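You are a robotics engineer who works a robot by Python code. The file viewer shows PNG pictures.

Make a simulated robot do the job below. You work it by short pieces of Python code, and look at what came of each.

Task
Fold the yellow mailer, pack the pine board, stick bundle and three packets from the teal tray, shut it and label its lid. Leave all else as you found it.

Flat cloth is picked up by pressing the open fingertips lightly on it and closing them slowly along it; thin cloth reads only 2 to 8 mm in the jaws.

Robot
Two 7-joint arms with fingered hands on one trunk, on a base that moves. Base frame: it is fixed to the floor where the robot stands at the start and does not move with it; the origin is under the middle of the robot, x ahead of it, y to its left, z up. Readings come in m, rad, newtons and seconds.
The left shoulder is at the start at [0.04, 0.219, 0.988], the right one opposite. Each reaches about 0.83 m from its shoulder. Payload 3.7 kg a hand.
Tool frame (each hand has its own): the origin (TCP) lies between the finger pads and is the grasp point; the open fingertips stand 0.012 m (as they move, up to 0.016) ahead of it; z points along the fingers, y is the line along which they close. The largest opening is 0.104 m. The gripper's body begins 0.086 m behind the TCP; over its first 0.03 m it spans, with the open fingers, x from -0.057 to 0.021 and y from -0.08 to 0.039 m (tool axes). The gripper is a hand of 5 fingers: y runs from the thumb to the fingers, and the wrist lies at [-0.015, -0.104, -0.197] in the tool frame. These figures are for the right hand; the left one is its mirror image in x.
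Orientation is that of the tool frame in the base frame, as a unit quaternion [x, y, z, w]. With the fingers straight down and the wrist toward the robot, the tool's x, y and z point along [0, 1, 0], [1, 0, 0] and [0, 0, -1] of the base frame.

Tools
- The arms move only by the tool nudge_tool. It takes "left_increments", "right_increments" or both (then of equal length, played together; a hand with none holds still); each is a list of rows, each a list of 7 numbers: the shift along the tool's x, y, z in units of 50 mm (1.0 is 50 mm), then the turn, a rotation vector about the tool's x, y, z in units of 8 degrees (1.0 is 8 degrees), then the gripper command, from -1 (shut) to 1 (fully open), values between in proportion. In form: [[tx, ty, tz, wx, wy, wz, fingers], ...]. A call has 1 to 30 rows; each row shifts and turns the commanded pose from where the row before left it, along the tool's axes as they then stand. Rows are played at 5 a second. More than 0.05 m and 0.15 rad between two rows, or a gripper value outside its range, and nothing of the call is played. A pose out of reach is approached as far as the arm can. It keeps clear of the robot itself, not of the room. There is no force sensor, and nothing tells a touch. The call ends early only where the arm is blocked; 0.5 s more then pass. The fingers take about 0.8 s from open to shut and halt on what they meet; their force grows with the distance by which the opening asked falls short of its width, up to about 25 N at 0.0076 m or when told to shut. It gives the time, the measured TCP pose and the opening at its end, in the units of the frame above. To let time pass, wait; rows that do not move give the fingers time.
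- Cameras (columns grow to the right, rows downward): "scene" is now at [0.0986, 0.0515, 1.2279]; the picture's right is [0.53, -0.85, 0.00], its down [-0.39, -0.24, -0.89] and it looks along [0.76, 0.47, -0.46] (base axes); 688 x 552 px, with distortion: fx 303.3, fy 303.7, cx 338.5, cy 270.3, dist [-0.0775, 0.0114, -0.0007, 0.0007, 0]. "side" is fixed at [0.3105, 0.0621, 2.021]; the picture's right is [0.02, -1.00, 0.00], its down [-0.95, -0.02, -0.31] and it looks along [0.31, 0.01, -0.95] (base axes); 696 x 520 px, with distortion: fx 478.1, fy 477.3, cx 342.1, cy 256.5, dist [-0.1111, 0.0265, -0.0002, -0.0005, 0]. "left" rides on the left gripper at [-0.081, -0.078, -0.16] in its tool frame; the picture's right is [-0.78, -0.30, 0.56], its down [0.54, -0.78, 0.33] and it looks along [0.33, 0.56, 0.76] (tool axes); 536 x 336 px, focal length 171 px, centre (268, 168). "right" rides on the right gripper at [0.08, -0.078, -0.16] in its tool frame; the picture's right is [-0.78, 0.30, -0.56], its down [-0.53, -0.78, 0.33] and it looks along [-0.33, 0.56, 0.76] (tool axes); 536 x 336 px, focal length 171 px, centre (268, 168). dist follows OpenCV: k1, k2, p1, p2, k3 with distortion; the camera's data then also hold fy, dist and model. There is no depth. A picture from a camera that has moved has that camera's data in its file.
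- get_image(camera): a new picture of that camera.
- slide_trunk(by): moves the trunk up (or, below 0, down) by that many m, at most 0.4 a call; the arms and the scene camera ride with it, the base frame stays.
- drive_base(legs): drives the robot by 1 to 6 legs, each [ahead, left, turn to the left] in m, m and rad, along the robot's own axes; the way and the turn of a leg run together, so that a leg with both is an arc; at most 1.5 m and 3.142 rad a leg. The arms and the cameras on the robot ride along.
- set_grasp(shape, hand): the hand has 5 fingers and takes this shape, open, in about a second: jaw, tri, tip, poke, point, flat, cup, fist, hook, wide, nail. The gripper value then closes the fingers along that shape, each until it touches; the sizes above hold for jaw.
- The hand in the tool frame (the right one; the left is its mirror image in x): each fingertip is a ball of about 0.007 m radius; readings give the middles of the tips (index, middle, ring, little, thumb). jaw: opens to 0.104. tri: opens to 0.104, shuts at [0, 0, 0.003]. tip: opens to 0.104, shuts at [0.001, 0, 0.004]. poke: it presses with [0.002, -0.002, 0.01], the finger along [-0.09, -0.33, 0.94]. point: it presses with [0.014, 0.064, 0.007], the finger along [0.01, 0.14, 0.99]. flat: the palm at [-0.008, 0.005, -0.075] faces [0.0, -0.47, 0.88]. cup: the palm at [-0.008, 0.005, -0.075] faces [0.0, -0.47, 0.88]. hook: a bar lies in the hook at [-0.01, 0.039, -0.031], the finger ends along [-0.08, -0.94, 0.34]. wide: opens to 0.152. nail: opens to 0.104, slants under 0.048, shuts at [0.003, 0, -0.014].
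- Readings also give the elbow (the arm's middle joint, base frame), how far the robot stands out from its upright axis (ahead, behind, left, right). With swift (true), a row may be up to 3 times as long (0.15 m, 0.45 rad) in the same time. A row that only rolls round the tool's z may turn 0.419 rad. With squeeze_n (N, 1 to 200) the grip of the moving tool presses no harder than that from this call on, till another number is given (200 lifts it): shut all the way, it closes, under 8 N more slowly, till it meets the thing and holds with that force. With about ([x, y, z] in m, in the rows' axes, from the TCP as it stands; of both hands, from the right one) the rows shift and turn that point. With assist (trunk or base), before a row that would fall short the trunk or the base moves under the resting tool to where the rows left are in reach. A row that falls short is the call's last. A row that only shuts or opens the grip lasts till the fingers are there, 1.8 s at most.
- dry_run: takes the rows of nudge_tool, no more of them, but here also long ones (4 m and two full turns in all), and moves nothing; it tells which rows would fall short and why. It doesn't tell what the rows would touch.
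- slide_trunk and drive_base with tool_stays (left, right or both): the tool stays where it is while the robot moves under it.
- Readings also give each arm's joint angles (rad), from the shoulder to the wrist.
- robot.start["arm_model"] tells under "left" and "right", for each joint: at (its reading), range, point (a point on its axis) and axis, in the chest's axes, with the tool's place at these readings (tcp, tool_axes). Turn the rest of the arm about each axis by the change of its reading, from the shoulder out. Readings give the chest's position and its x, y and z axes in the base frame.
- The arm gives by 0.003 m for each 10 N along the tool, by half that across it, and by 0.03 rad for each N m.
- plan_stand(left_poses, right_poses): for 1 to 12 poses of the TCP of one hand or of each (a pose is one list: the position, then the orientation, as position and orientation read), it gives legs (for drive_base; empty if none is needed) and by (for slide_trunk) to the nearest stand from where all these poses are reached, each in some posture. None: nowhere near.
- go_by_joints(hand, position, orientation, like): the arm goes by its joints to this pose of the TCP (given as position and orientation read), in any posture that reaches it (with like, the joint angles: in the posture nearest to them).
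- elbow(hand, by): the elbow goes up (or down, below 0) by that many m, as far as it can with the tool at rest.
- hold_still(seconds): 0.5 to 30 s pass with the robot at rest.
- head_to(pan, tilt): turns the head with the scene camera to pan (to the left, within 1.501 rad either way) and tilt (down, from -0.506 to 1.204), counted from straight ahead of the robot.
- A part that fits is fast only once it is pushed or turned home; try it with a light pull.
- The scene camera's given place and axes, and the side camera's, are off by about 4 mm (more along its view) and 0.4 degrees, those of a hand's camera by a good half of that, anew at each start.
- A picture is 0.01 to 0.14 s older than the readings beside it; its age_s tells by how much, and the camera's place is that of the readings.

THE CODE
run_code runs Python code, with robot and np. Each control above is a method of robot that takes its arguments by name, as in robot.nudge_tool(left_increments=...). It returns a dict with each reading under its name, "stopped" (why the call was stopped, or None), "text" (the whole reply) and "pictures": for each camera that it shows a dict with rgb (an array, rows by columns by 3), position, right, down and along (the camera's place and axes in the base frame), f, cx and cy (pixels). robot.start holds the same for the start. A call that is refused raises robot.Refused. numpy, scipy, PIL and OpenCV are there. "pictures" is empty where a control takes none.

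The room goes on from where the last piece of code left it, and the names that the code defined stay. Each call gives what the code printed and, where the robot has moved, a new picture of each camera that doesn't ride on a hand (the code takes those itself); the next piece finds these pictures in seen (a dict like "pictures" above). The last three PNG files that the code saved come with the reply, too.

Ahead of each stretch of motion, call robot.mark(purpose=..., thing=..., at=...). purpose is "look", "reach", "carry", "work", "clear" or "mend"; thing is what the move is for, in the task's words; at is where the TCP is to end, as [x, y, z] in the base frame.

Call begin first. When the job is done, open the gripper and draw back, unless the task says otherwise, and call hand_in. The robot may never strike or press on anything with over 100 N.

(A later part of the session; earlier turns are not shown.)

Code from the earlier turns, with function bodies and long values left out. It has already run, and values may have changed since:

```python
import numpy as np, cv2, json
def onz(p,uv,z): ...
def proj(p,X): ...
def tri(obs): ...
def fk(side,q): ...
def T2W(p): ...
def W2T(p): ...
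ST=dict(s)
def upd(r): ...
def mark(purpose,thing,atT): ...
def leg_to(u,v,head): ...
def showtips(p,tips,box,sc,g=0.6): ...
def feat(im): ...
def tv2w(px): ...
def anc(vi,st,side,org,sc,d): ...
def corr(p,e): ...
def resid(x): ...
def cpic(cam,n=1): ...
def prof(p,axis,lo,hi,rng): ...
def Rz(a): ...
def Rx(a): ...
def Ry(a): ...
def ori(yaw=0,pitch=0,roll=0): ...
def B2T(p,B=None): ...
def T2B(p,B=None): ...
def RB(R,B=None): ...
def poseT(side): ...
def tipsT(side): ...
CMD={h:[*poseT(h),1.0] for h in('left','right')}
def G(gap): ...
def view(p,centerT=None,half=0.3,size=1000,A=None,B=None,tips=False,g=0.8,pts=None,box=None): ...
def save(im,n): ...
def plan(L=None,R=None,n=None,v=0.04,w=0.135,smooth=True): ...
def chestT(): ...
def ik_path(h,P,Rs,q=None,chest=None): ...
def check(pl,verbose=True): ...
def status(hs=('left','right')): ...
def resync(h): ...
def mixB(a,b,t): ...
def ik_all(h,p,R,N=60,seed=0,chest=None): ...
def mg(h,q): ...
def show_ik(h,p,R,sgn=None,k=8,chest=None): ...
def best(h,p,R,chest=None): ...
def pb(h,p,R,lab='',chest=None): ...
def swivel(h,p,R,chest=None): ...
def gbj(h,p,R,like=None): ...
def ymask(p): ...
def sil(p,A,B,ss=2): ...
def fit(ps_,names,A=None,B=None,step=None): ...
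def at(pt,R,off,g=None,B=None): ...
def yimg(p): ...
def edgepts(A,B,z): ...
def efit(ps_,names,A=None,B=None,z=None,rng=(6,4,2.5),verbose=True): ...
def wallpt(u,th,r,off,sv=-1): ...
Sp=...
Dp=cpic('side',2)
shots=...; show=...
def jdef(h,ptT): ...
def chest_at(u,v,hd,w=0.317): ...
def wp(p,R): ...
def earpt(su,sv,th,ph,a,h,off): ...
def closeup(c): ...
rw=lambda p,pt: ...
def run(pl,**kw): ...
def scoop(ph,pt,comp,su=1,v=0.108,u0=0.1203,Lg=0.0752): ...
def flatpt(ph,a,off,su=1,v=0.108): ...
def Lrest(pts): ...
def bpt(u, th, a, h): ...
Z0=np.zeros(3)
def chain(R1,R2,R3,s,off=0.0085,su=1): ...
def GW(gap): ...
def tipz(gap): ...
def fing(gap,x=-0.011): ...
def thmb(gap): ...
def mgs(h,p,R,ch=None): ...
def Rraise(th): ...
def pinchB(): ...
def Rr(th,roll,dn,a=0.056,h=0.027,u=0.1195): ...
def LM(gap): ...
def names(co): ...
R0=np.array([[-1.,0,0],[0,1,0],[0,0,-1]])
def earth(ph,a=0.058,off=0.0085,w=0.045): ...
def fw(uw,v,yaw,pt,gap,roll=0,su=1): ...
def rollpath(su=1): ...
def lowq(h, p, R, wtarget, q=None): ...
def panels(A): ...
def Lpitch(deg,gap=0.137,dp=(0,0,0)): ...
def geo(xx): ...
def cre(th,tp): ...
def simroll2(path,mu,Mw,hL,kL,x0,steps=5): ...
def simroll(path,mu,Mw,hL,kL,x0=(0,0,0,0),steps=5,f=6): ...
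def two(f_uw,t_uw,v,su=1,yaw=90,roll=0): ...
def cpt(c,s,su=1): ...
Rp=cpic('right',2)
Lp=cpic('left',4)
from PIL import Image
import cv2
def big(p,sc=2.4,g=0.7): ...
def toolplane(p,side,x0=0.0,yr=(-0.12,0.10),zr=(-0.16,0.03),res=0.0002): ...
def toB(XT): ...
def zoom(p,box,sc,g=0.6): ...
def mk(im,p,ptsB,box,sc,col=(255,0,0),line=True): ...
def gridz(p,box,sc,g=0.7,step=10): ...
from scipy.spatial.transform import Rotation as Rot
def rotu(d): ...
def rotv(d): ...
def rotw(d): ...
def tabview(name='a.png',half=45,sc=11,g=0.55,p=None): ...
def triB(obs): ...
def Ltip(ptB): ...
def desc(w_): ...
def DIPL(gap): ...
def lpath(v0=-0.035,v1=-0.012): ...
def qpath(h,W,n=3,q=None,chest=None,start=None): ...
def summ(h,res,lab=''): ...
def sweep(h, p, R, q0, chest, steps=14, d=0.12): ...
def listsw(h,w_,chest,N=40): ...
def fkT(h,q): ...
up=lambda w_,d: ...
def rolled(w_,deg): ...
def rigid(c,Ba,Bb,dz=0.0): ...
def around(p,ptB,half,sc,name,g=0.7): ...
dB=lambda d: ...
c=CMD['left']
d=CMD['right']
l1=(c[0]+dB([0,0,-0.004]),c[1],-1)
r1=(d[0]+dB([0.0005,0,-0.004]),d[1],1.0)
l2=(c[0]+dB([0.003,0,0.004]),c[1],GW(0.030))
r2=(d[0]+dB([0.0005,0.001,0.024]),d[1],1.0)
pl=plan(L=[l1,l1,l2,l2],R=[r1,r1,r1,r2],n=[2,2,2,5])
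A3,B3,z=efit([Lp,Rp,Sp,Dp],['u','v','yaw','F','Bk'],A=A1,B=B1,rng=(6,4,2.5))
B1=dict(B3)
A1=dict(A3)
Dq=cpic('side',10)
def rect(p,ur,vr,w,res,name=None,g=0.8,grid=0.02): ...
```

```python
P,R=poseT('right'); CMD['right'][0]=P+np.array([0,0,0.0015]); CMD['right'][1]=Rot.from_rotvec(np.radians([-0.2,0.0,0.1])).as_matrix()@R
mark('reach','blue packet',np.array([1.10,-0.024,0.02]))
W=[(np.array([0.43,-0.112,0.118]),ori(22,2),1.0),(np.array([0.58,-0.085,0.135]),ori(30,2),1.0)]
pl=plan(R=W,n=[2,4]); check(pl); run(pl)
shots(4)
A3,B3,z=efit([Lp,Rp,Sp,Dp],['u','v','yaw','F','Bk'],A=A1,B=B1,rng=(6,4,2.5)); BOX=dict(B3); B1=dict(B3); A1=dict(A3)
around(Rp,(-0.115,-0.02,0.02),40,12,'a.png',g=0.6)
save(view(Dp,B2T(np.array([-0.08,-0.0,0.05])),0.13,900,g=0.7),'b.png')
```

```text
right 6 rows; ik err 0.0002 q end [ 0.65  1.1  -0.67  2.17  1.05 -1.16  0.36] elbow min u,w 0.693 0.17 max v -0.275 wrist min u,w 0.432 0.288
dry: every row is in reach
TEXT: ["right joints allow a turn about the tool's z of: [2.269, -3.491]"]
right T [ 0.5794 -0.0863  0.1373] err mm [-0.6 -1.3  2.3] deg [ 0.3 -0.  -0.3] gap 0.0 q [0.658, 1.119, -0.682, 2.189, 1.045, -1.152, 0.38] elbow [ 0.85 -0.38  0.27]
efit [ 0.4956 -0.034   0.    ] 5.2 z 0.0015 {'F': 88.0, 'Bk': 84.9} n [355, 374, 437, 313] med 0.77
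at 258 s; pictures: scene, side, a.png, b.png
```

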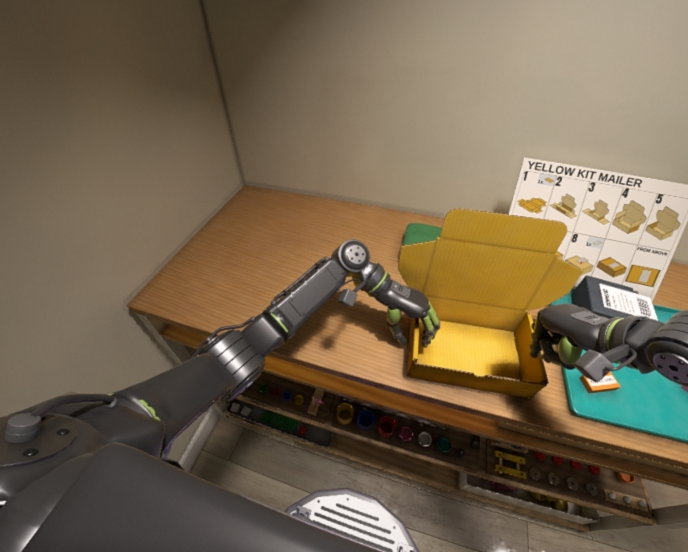

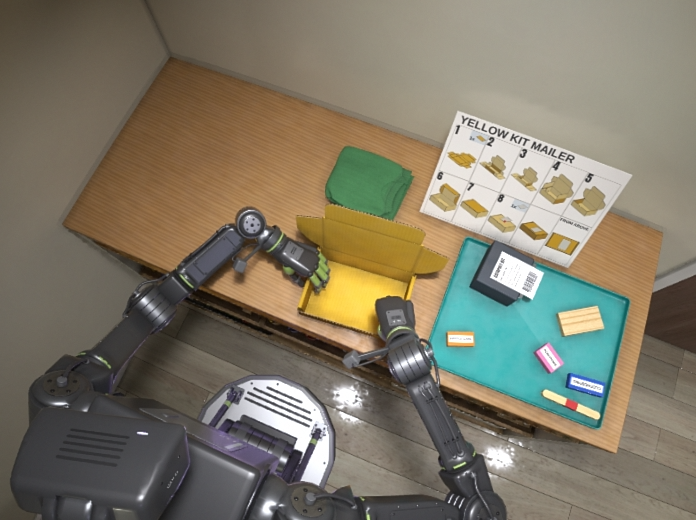

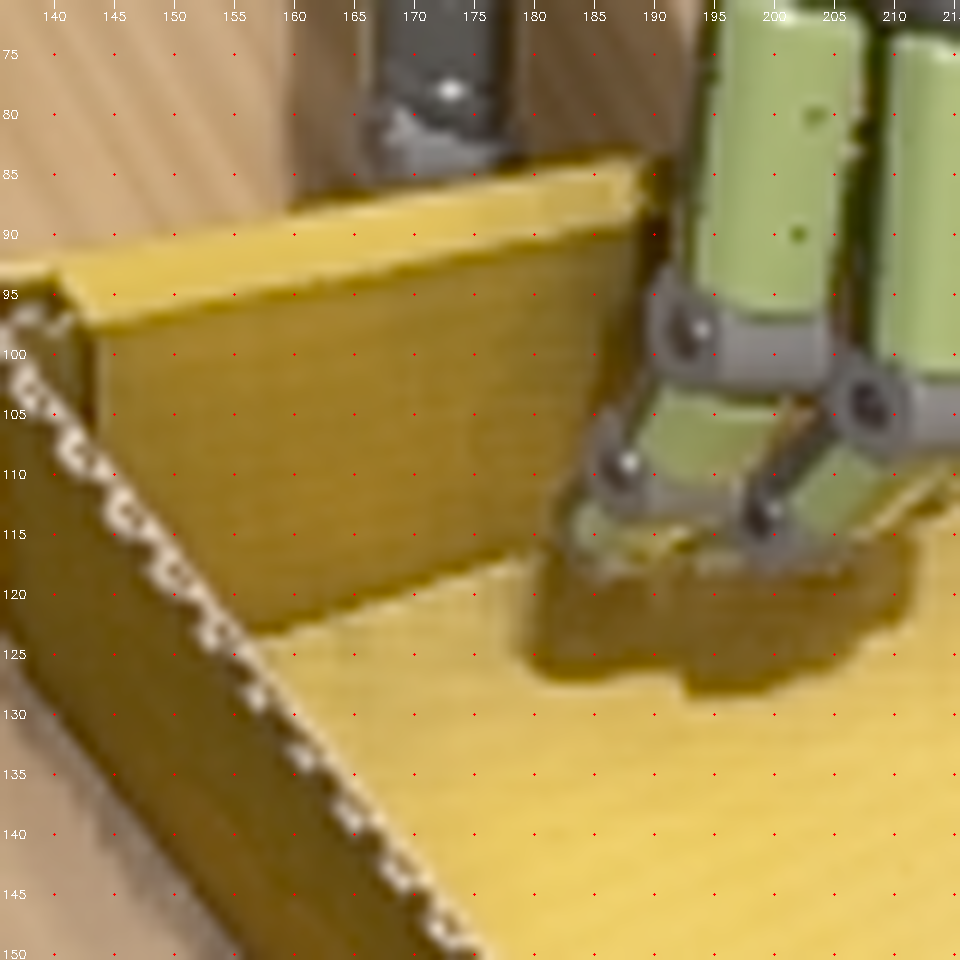

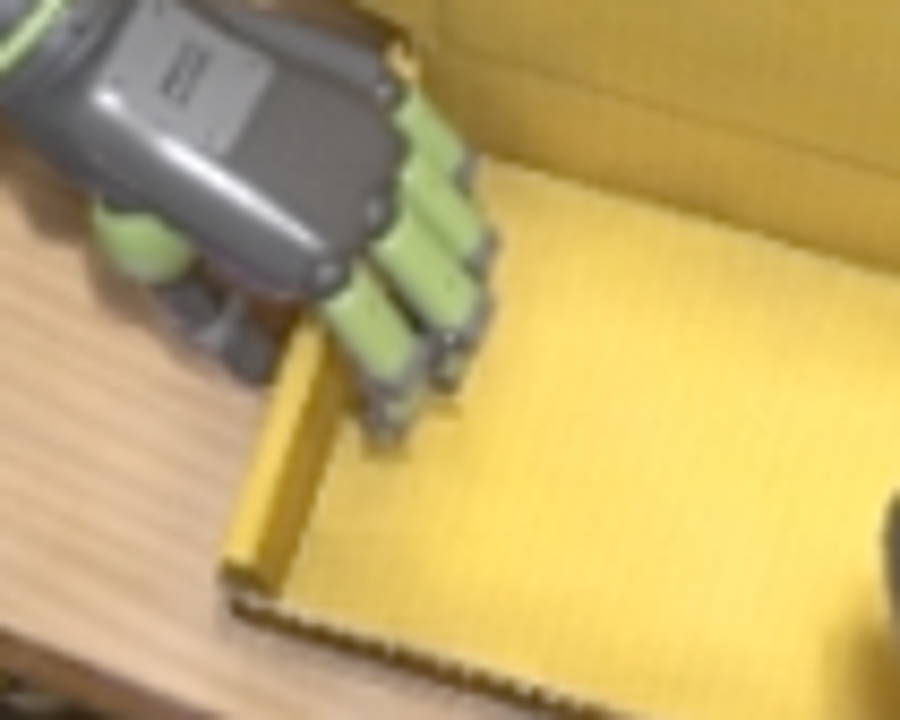

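```python
c=CMD['left']; g=GW(0.04)
l1=(c[0]+dB([0.001,-0.006,0.035]),c[1],g)
l2=at([-0.125,-0.03,0.115],rotu(-4)@ori(-84,18),Z0,g)
l3=(np.array([0.29,-0.08,0.145]),ori(-52,20),GW(0.07))
l4=(np.array([0.215,-0.075,0.15]),ori(-25,22),GW(0.10))
mark('clear','left wall of the mailer',l4[0])
pl=plan(L=[l1,l2,l3,l4],n=[2,2,4,4]); check(pl)
res=ik_path('left',pl['left']['P'],pl['left']['R']); summ('left',res)
q=res[-1][0]
for t in np.linspace(0,1,7)[1:]:
    r_=ik_path('left',np.array([l4[0]]),np.array([l4[1]]),q=q.copy(),chest=chest_at(0.354+0.226*t,-0.523+0.033*t,0,0.3807))[-1]; q=r_[0]
    print(np.round(q,2),np.round(r_[2],2),round(r_[1],4))
print(leg_to(0.58,-0.49,0.0), ST['robot x, y, heading'])
```

```text
left 12 rows; ik err 0.0002 q end [ 0.2   0.49 -0.24  2.34  0.5  -1.29  0.2 ] elbow min u,w -0.011 0.11 max v -0.264 wrist min u,w 0.129 0.182
dry: every row is in reach
 left err 0.0002 margins [1.36 0.57 1.98 0.17 1.42 0.55 2.01] |q6|min 1.24 elbow u [-0.01  0.09] v max -0.26 w [0.11 0.16] wrist w min 0.18 qend [ 0.2   0.49 -0.24  2.34  0.5  -1.29  0.2 ]
[ 0.13  0.58 -0.12  2.35  0.63 -1.23  0.16] [ 0.   -0.42  0.12] 0.0001
[ 0.04  0.67  0.01  2.34  0.77 -1.16  0.1 ] [ 0.01 -0.44  0.14] 0.0001
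[-0.06  0.75  0.15  2.3   0.91 -1.09  0.02] [ 0.03 -0.46  0.15] 0.0001
[-0.16  0.8   0.29  2.25  1.06 -1.04 -0.09] [ 0.06 -0.48  0.17] 0.0001
[-0.25  0.83  0.42  2.19  1.21 -1.01 -0.22] [ 0.09 -0.49  0.18] 0.0001
[-0.31  0.84  0.53  2.11  1.34 -1.02 -0.36] [ 0.12 -0.5   0.18] 0.0001
[-0.006495274025107909, -0.22819882988445578, 0.376] [0.1832, 0.3441, -0.376]
at 258 s; pictures: scene, side
```

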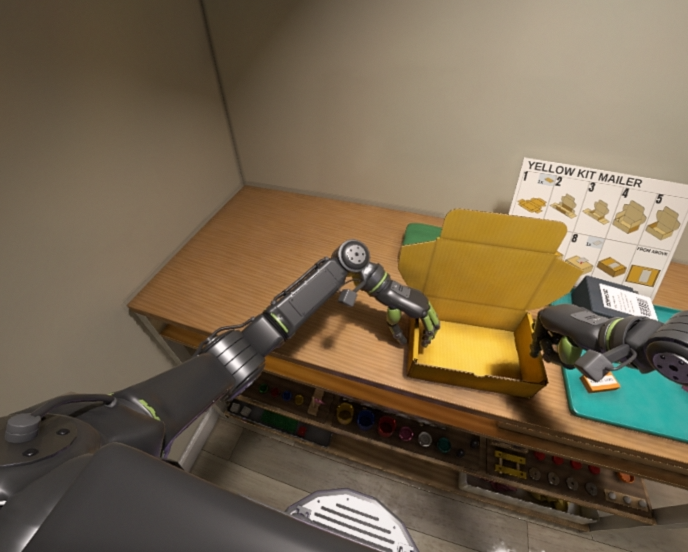

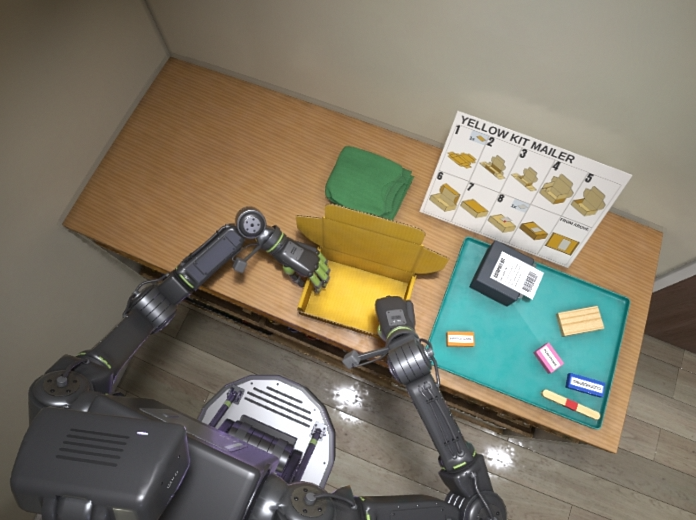

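```python
import inspect
status()
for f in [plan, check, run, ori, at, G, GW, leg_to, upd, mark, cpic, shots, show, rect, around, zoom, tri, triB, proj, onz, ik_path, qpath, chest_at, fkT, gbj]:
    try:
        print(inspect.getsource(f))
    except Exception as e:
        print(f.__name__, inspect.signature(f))
```

```text
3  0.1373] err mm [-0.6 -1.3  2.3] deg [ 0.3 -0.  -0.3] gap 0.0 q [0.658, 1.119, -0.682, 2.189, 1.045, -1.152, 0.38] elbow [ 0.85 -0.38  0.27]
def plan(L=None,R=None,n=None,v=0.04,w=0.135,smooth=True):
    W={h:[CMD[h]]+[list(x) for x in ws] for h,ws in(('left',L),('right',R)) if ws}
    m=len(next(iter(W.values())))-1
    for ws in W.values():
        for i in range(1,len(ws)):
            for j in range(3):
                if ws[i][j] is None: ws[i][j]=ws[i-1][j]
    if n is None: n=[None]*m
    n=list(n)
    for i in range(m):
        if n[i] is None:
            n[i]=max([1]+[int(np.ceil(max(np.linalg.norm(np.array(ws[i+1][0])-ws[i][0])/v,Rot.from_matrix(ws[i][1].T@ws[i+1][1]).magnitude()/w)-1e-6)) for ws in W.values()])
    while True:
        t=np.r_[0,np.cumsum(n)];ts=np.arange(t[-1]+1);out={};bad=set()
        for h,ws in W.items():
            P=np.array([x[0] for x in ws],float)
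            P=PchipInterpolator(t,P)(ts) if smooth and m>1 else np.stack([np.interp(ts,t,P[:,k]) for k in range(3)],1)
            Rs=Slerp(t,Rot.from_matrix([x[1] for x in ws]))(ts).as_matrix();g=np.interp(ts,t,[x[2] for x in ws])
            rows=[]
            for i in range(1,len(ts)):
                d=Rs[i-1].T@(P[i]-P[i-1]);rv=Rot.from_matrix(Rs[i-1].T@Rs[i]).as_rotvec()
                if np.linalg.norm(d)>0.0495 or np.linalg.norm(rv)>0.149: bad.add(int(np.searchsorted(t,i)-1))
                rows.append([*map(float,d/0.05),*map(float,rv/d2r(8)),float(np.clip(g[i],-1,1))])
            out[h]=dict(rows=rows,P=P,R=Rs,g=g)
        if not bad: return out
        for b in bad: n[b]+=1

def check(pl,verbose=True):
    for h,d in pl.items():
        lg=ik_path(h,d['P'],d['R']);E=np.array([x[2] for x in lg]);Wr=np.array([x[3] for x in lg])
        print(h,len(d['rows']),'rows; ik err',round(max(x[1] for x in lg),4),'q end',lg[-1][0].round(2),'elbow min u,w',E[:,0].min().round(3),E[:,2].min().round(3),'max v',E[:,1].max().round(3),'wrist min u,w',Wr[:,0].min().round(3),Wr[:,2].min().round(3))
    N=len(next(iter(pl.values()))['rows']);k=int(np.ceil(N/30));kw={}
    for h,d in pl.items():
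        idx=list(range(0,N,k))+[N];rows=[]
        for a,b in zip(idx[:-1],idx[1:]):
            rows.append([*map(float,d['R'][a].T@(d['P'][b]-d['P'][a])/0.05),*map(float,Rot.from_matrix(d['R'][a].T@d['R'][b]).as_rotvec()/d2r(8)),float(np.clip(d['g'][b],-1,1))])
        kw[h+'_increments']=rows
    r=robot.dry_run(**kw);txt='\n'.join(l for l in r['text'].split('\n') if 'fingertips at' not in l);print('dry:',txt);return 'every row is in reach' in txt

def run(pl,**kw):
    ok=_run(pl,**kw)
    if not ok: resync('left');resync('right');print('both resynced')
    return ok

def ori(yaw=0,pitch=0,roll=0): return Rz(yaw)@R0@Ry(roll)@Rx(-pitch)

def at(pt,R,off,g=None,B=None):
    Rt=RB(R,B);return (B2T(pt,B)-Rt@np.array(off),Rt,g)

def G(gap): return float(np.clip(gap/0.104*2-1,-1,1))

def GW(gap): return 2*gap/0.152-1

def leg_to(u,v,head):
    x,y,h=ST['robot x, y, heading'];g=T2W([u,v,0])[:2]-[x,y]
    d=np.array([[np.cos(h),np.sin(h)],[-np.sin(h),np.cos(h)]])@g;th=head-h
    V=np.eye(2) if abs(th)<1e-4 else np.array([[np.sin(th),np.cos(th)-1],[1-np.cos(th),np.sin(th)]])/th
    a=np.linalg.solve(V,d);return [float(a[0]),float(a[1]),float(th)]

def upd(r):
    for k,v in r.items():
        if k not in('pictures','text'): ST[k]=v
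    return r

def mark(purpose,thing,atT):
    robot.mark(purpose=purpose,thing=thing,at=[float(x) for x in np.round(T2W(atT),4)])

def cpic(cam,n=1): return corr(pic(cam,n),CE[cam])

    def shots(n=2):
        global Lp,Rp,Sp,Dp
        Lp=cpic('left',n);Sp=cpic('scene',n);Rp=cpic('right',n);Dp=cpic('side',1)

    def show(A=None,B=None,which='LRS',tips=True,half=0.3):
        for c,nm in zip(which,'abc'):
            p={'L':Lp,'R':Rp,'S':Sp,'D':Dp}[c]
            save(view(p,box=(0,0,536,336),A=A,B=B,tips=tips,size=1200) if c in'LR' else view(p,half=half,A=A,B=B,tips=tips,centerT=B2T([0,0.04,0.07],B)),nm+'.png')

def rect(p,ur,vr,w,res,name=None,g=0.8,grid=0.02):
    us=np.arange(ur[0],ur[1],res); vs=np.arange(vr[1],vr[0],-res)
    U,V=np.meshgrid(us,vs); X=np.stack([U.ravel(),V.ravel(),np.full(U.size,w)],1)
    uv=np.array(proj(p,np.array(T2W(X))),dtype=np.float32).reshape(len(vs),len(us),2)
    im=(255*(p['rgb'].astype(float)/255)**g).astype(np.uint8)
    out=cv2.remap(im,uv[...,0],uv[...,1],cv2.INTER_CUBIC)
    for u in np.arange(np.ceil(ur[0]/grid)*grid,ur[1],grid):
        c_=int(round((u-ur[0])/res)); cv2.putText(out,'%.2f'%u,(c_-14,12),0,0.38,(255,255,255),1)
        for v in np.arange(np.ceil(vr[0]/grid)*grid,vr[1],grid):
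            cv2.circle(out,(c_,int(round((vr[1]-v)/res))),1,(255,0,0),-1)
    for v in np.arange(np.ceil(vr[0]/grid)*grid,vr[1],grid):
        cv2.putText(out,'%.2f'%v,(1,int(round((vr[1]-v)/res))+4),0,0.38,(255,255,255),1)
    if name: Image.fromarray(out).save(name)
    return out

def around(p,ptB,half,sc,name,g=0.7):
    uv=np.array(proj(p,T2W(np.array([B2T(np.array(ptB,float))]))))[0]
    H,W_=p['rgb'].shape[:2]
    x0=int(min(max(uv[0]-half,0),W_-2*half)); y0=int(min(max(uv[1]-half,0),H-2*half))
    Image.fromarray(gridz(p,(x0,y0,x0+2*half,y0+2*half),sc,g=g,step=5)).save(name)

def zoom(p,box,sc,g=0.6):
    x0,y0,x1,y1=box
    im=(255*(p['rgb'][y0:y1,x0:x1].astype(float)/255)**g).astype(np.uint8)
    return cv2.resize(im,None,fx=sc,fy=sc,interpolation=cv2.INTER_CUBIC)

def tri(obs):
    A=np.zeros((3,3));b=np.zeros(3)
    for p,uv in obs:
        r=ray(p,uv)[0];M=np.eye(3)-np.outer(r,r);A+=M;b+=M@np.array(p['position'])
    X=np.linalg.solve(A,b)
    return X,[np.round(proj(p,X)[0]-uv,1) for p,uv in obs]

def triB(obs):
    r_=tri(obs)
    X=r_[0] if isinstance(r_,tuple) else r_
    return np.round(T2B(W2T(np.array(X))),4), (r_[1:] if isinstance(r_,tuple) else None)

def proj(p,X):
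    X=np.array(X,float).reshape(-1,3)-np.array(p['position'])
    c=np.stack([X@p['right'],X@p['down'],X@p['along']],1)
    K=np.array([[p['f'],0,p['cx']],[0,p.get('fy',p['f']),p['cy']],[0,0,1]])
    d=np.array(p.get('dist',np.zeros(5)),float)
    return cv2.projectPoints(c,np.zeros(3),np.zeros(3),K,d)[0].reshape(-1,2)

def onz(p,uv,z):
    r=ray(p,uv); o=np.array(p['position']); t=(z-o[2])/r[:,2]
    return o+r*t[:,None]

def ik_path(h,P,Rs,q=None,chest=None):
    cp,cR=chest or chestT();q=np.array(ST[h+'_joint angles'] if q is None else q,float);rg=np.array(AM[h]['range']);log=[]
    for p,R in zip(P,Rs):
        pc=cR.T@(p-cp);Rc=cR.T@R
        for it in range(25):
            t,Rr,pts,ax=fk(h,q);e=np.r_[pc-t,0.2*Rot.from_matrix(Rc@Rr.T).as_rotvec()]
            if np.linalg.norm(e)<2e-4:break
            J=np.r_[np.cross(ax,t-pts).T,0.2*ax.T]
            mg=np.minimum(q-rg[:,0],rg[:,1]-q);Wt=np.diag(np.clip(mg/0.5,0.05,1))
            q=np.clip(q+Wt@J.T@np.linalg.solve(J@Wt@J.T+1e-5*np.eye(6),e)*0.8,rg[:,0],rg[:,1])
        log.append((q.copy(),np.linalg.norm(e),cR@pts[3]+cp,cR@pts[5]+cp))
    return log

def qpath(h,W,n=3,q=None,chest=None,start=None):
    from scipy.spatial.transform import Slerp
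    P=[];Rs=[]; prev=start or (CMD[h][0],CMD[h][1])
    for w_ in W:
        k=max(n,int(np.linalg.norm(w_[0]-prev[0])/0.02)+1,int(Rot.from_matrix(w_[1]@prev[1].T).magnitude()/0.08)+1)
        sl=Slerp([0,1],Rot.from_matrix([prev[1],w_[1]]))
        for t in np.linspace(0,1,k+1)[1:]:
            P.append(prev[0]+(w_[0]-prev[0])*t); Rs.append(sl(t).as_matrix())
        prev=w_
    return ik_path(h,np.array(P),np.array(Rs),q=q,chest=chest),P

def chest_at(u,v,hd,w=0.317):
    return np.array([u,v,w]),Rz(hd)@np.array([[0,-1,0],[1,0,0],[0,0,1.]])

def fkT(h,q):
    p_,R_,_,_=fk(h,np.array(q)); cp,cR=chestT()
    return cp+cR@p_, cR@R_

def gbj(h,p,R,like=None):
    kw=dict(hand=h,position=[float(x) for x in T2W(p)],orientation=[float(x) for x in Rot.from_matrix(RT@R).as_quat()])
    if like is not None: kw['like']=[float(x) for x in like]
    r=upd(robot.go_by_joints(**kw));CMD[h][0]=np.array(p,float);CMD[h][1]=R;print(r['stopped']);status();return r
at 258 s; pictures: none, as the robot has not moved
```

```python
status()
print(R0)
for w_ in (l1,l2,l3,l4): print(np.round(w_[0],3), desc(w_))
check(pl)
```

```text
left T [ 0.3791 -0.0545  0.0345] err mm [ 0.9  0.9 -1.3] deg [ 0.1 -0.1 -0.1] gap 0.0318 q [0.712, 0.162, -0.592, 1.183, 1.431, -1.419, -0.991] elbow [ 0.1  -0.27  0.16]
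right T [ 0.5794 -0.0863  0.1373] err mm [-0.6 -1.3  2.3] deg [ 0.3 -0.  -0.3] gap 0.0 q [0.658, 1.119, -0.682, 2.189, 1.045, -1.152, 0.38] elbow [ 0.85 -0.38  0.27]
[[-1.  0.  0.]
 [ 0.  1.  0.]
 [ 0.  0. -1.]]
[-0.118 -0.017  0.071] pitch 17.8 gap 0.04 fing [-0.089 -0.009  0.07 ] thumb [-0.142 -0.017  0.057] wrist [-0.272  0.051  0.217]
[ 0.38  -0.061  0.071] None
[-0.125 -0.03   0.115] pitch 17.5 gap 0.04 fing [-0.098 -0.016  0.115] thumb [-0.149 -0.033  0.101] wrist [-0.285 -0.021  0.27 ]
[ 0.374 -0.075  0.115] None
[-0.209 -0.027  0.145] pitch 20.0 gap 0.07 fing [-0.18   0.005  0.153] thumb [-0.241 -0.048  0.126] wrist [-0.356 -0.104  0.295]
[ 0.29  -0.08   0.145] None
[-0.283 -0.015  0.15 ] pitch 22.0 gap 0.1 fing [-0.265  0.037  0.168] thumb [-0.309 -0.06   0.127] wrist [-0.382 -0.155  0.294]
[ 0.215 -0.075  0.15 ] None
left 12 rows; ik err 0.0002 q end [ 0.2   0.49 -0.24  2.34  0.5  -1.29  0.2 ] elbow min u,w -0.011 0.11 max v -0.264 wrist min u,w 0.129 0.182
dry: every row is in reach
at 258 s; pictures: scene, side
```

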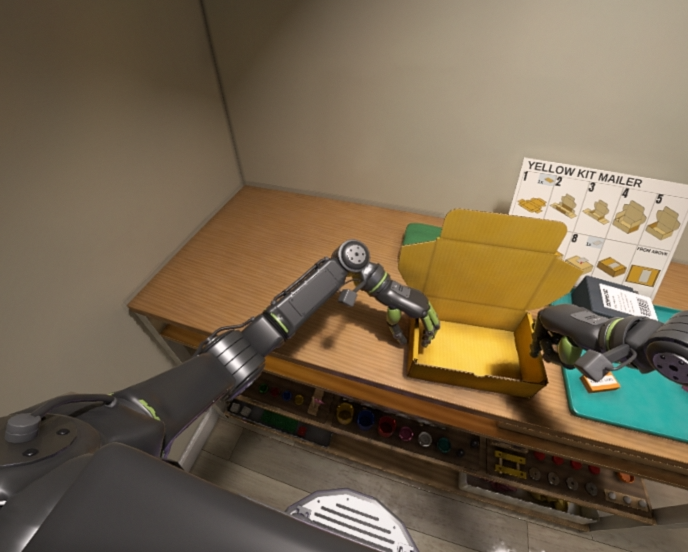

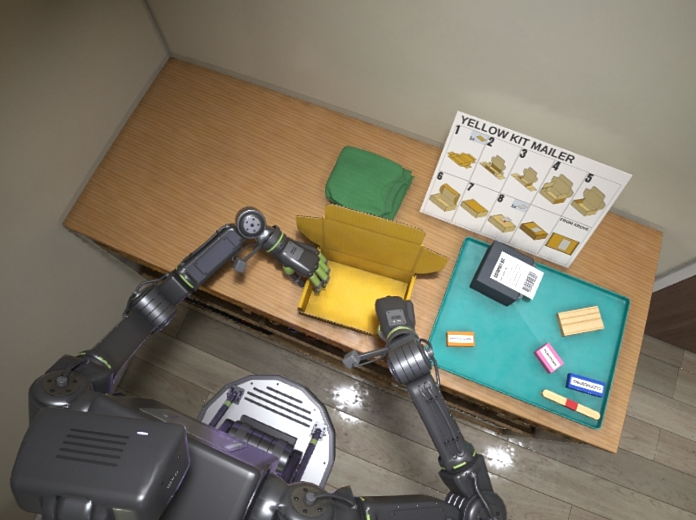

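```python
shots(2)
Image.fromarray(zoom(Dp,(0,0,696,520),2,g=0.8)).save('a.png')
Image.fromarray(zoom(Sp,(0,0,688,552),2,g=0.8)).save('b.png')
rect(Dp,(0.52,1.04),(0.22,0.62),0.0,0.0005,'c.png')
```

```text
at 258 s; pictures: a.png, b.png, c.png
```

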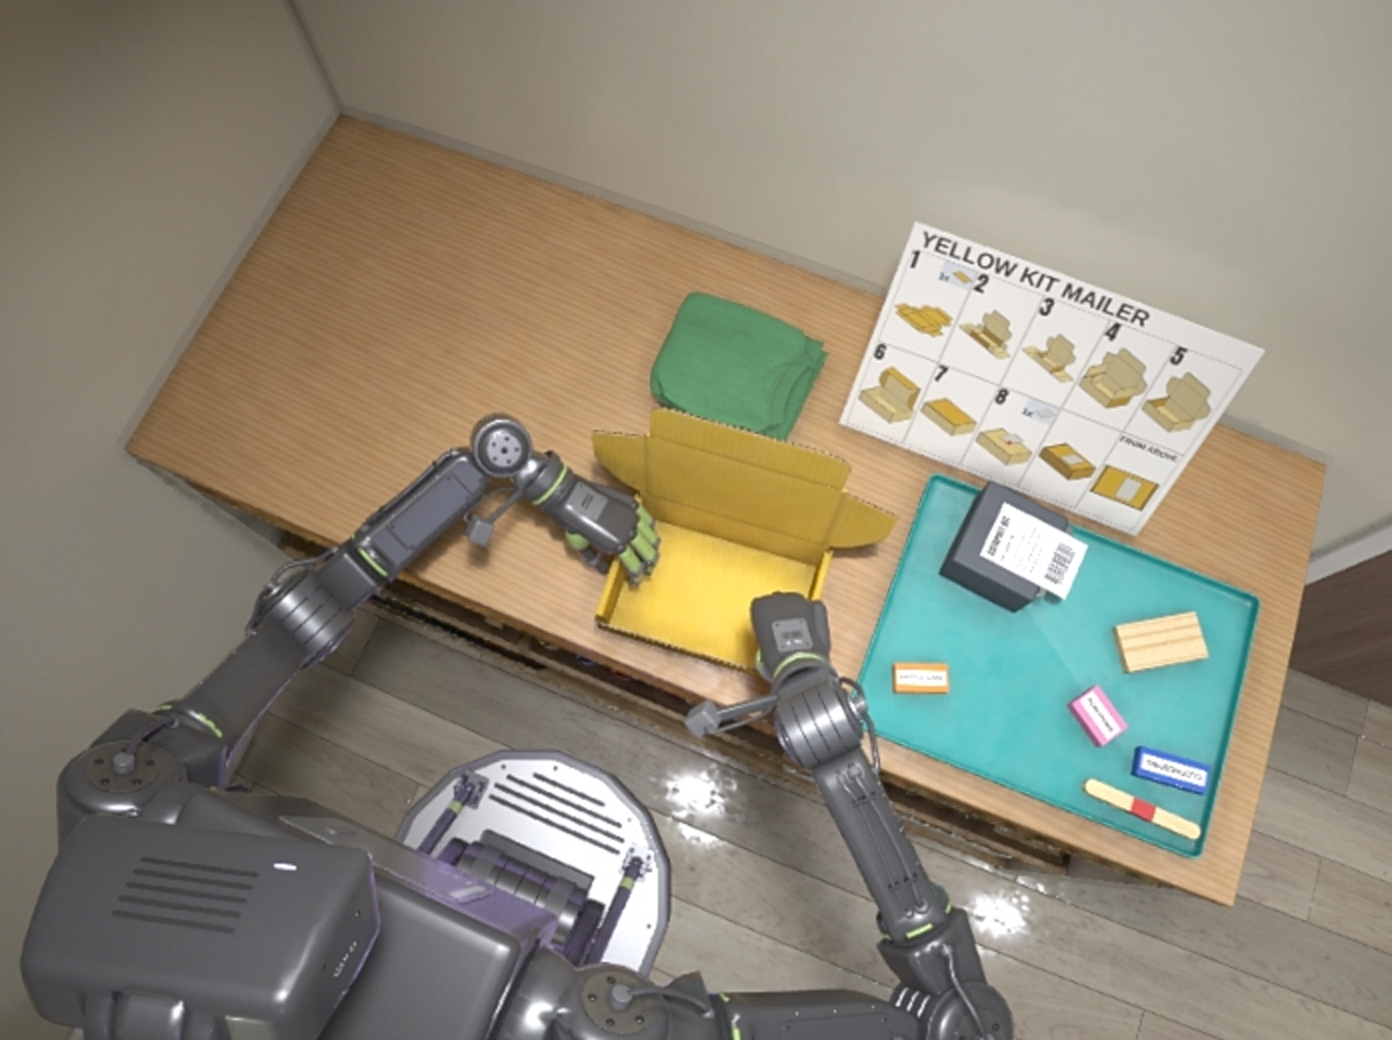

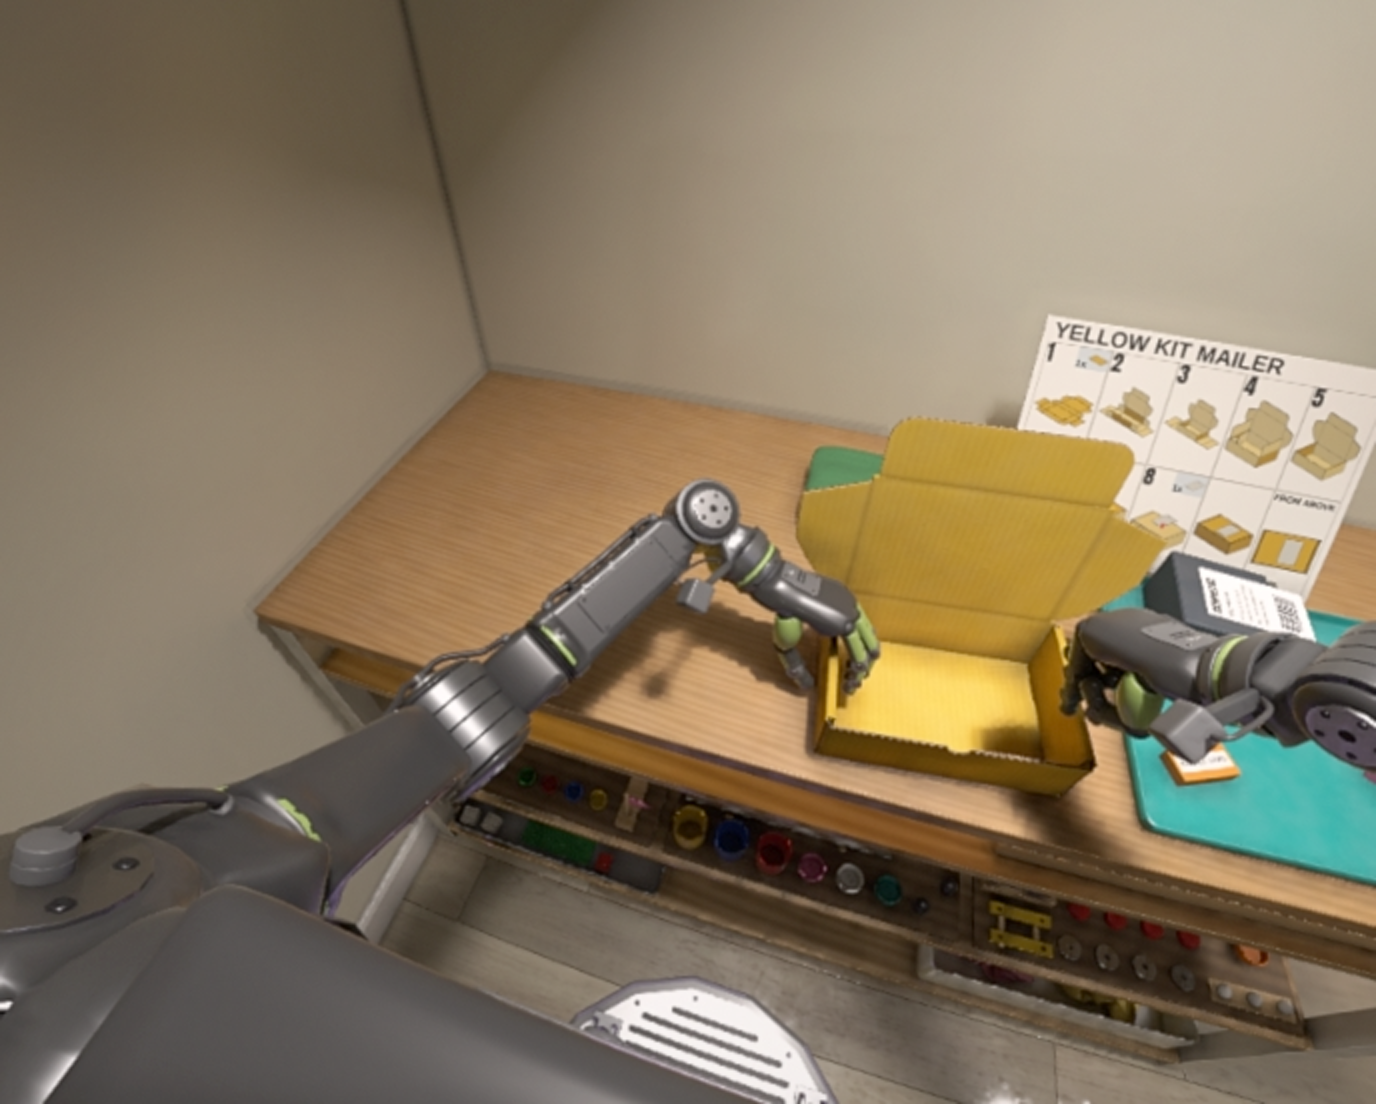

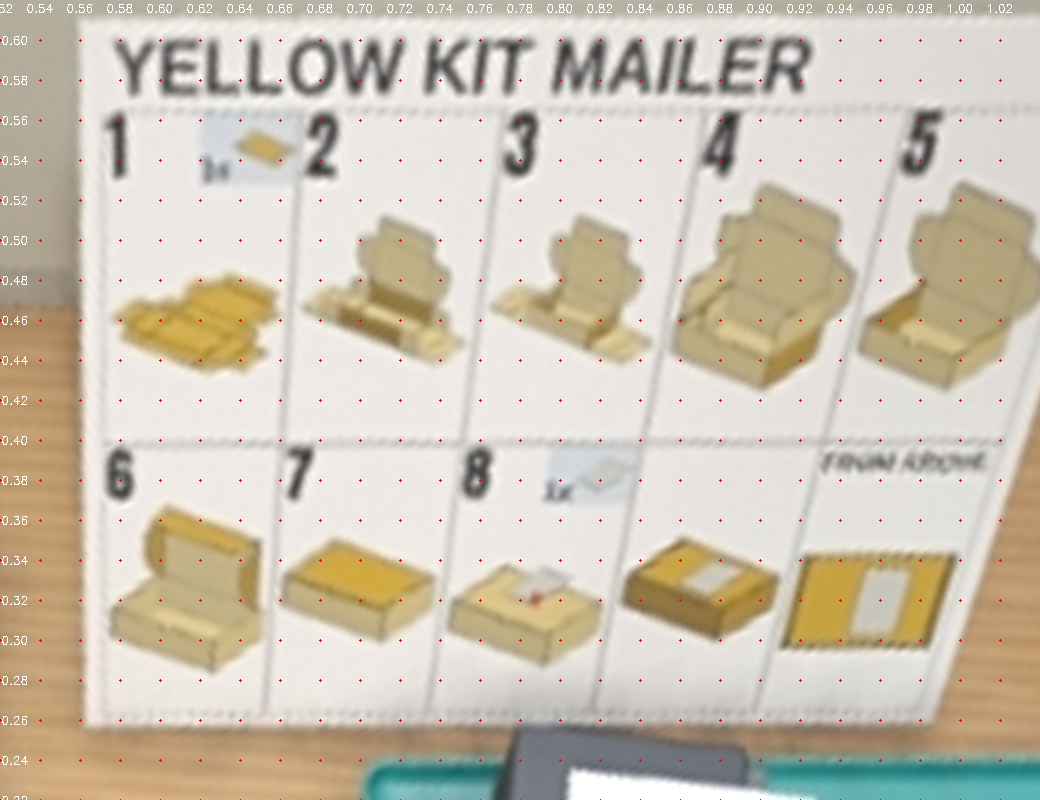

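```python
mark('clear','left side wall of the mailer',l4[0])
ok=run(pl)
shots(2)
show(A1,B1,'SD',tips=False)
```

```text
TEXT: ["left joints allow a turn about the tool's z of: [4.014, -1.222]"]
left T [ 0.2157 -0.0751  0.1502] err mm [ 0.7 -0.1  0.2] deg [ 0.2 -0.1  0. ] gap 0.0943 q [0.216, 0.49, -0.257, 2.34, 0.489, -1.288, 0.211] elbow [-0.01 -0.4   0.11]
at 261 s; pictures: scene, side, a.png, b.png
```

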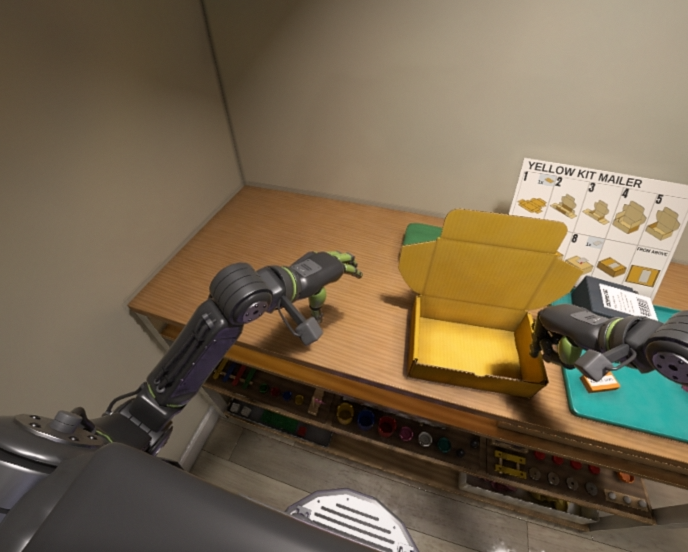

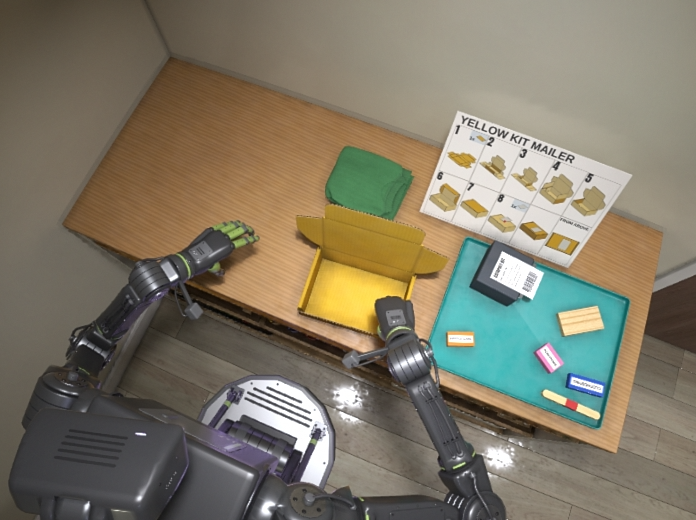

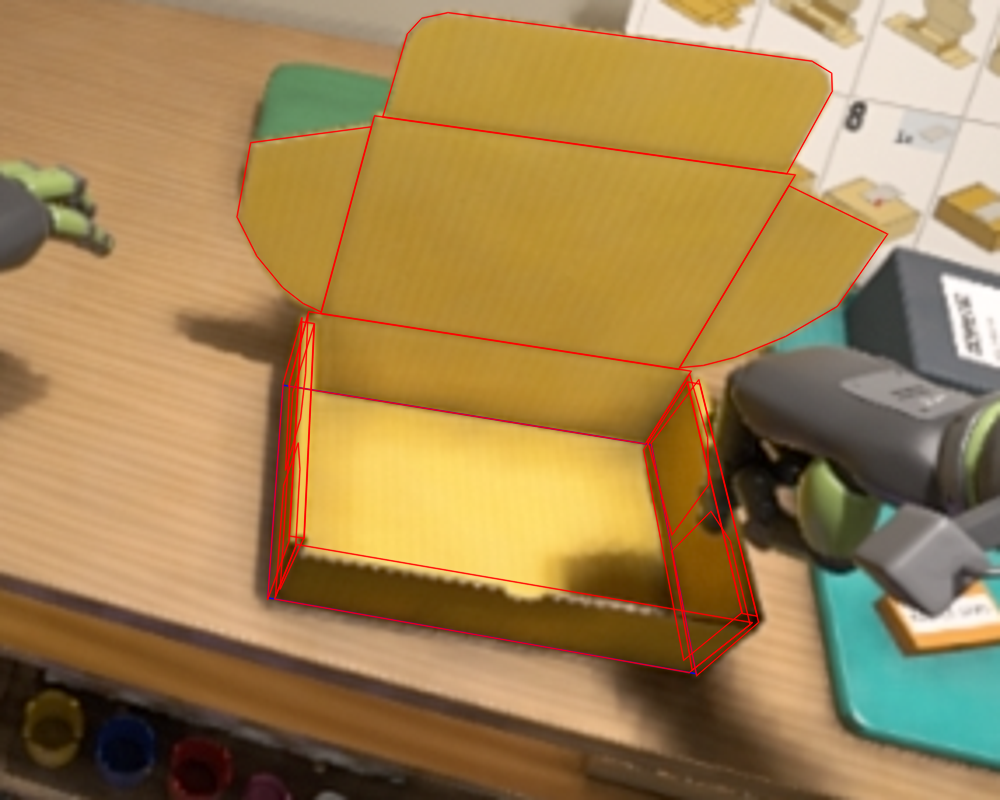

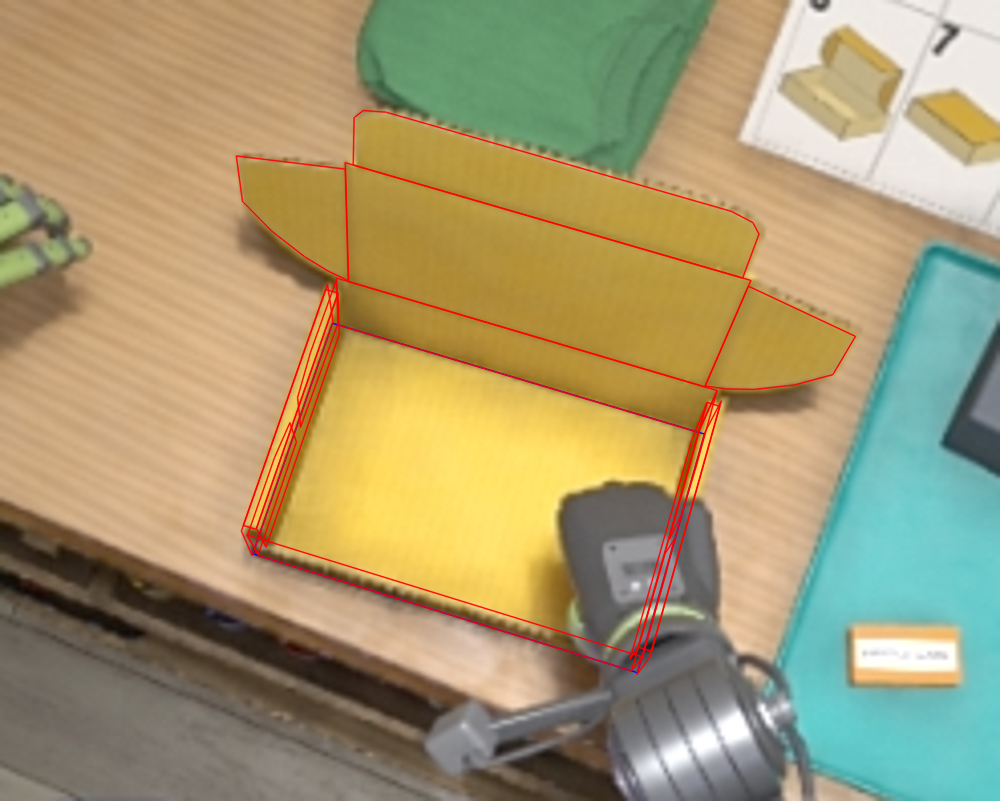

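```python
print({k:v for k,v in ST.items() if 'stands' in k or 'trunk' in k or 'robot x' in k})
leg=leg_to(0.58,-0.49,-0.376); print(leg)
assert abs(leg[2])<0.03
mark('reach','blue packet',[0.805,-0.053,0.137])
r=upd(robot.drive_base(legs=[leg],tool_stays='left')); print(r['stopped'])
for h in ('left','right'):
    resync(h); CMD[h][0]=CMD[h][0]+np.array([0,0,0.0015])
r=upd(robot.head_to(pan=-0.35,tilt=0.8))
status(); print(W2T([*ST['robot x, y, heading'][:2],0]),ST['robot x, y, heading'],chestT()[0])
shots(3)
Image.fromarray(zoom(Sp,(0,0,688,552),2,g=0.8)).save('a.png')
Image.fromarray(big(Rp)).save('b.png')
```

```text
{'trunk travel left (down, up)': [-0.458, 0.013], 'robot x, y, heading': [0.1832, 0.3441, -0.376], 'stands out': [0.521, 0.299, 0.433, 0.576]}
[0.03605501417220143, -0.22406653079851552, 0.0]
None
left T [ 0.211  -0.0747  0.1502] err mm [ 0.4  0.1 -1.4] deg [0. 0. 0.] gap 0.0944 q [-0.298, 0.833, 0.531, 2.122, 1.328, -1.03, -0.351] elbow [ 0.11 -0.49  0.18]
right T [ 0.7974 -0.0536  0.1381] err mm [ 0.1  0.2 -1.6] deg [0. 0. 0.] gap 0.0 q [0.66, 1.117, -0.682, 2.183, 1.049, -1.152, 0.375] elbow [ 1.07 -0.35  0.27]
[ 0.56948282 -0.48938695 -0.84      ] [0.1389, 0.132, -0.379] [ 0.5722122 -0.4894894  0.3805   ]
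at 267 s; pictures: scene, side, a.png, b.png
```

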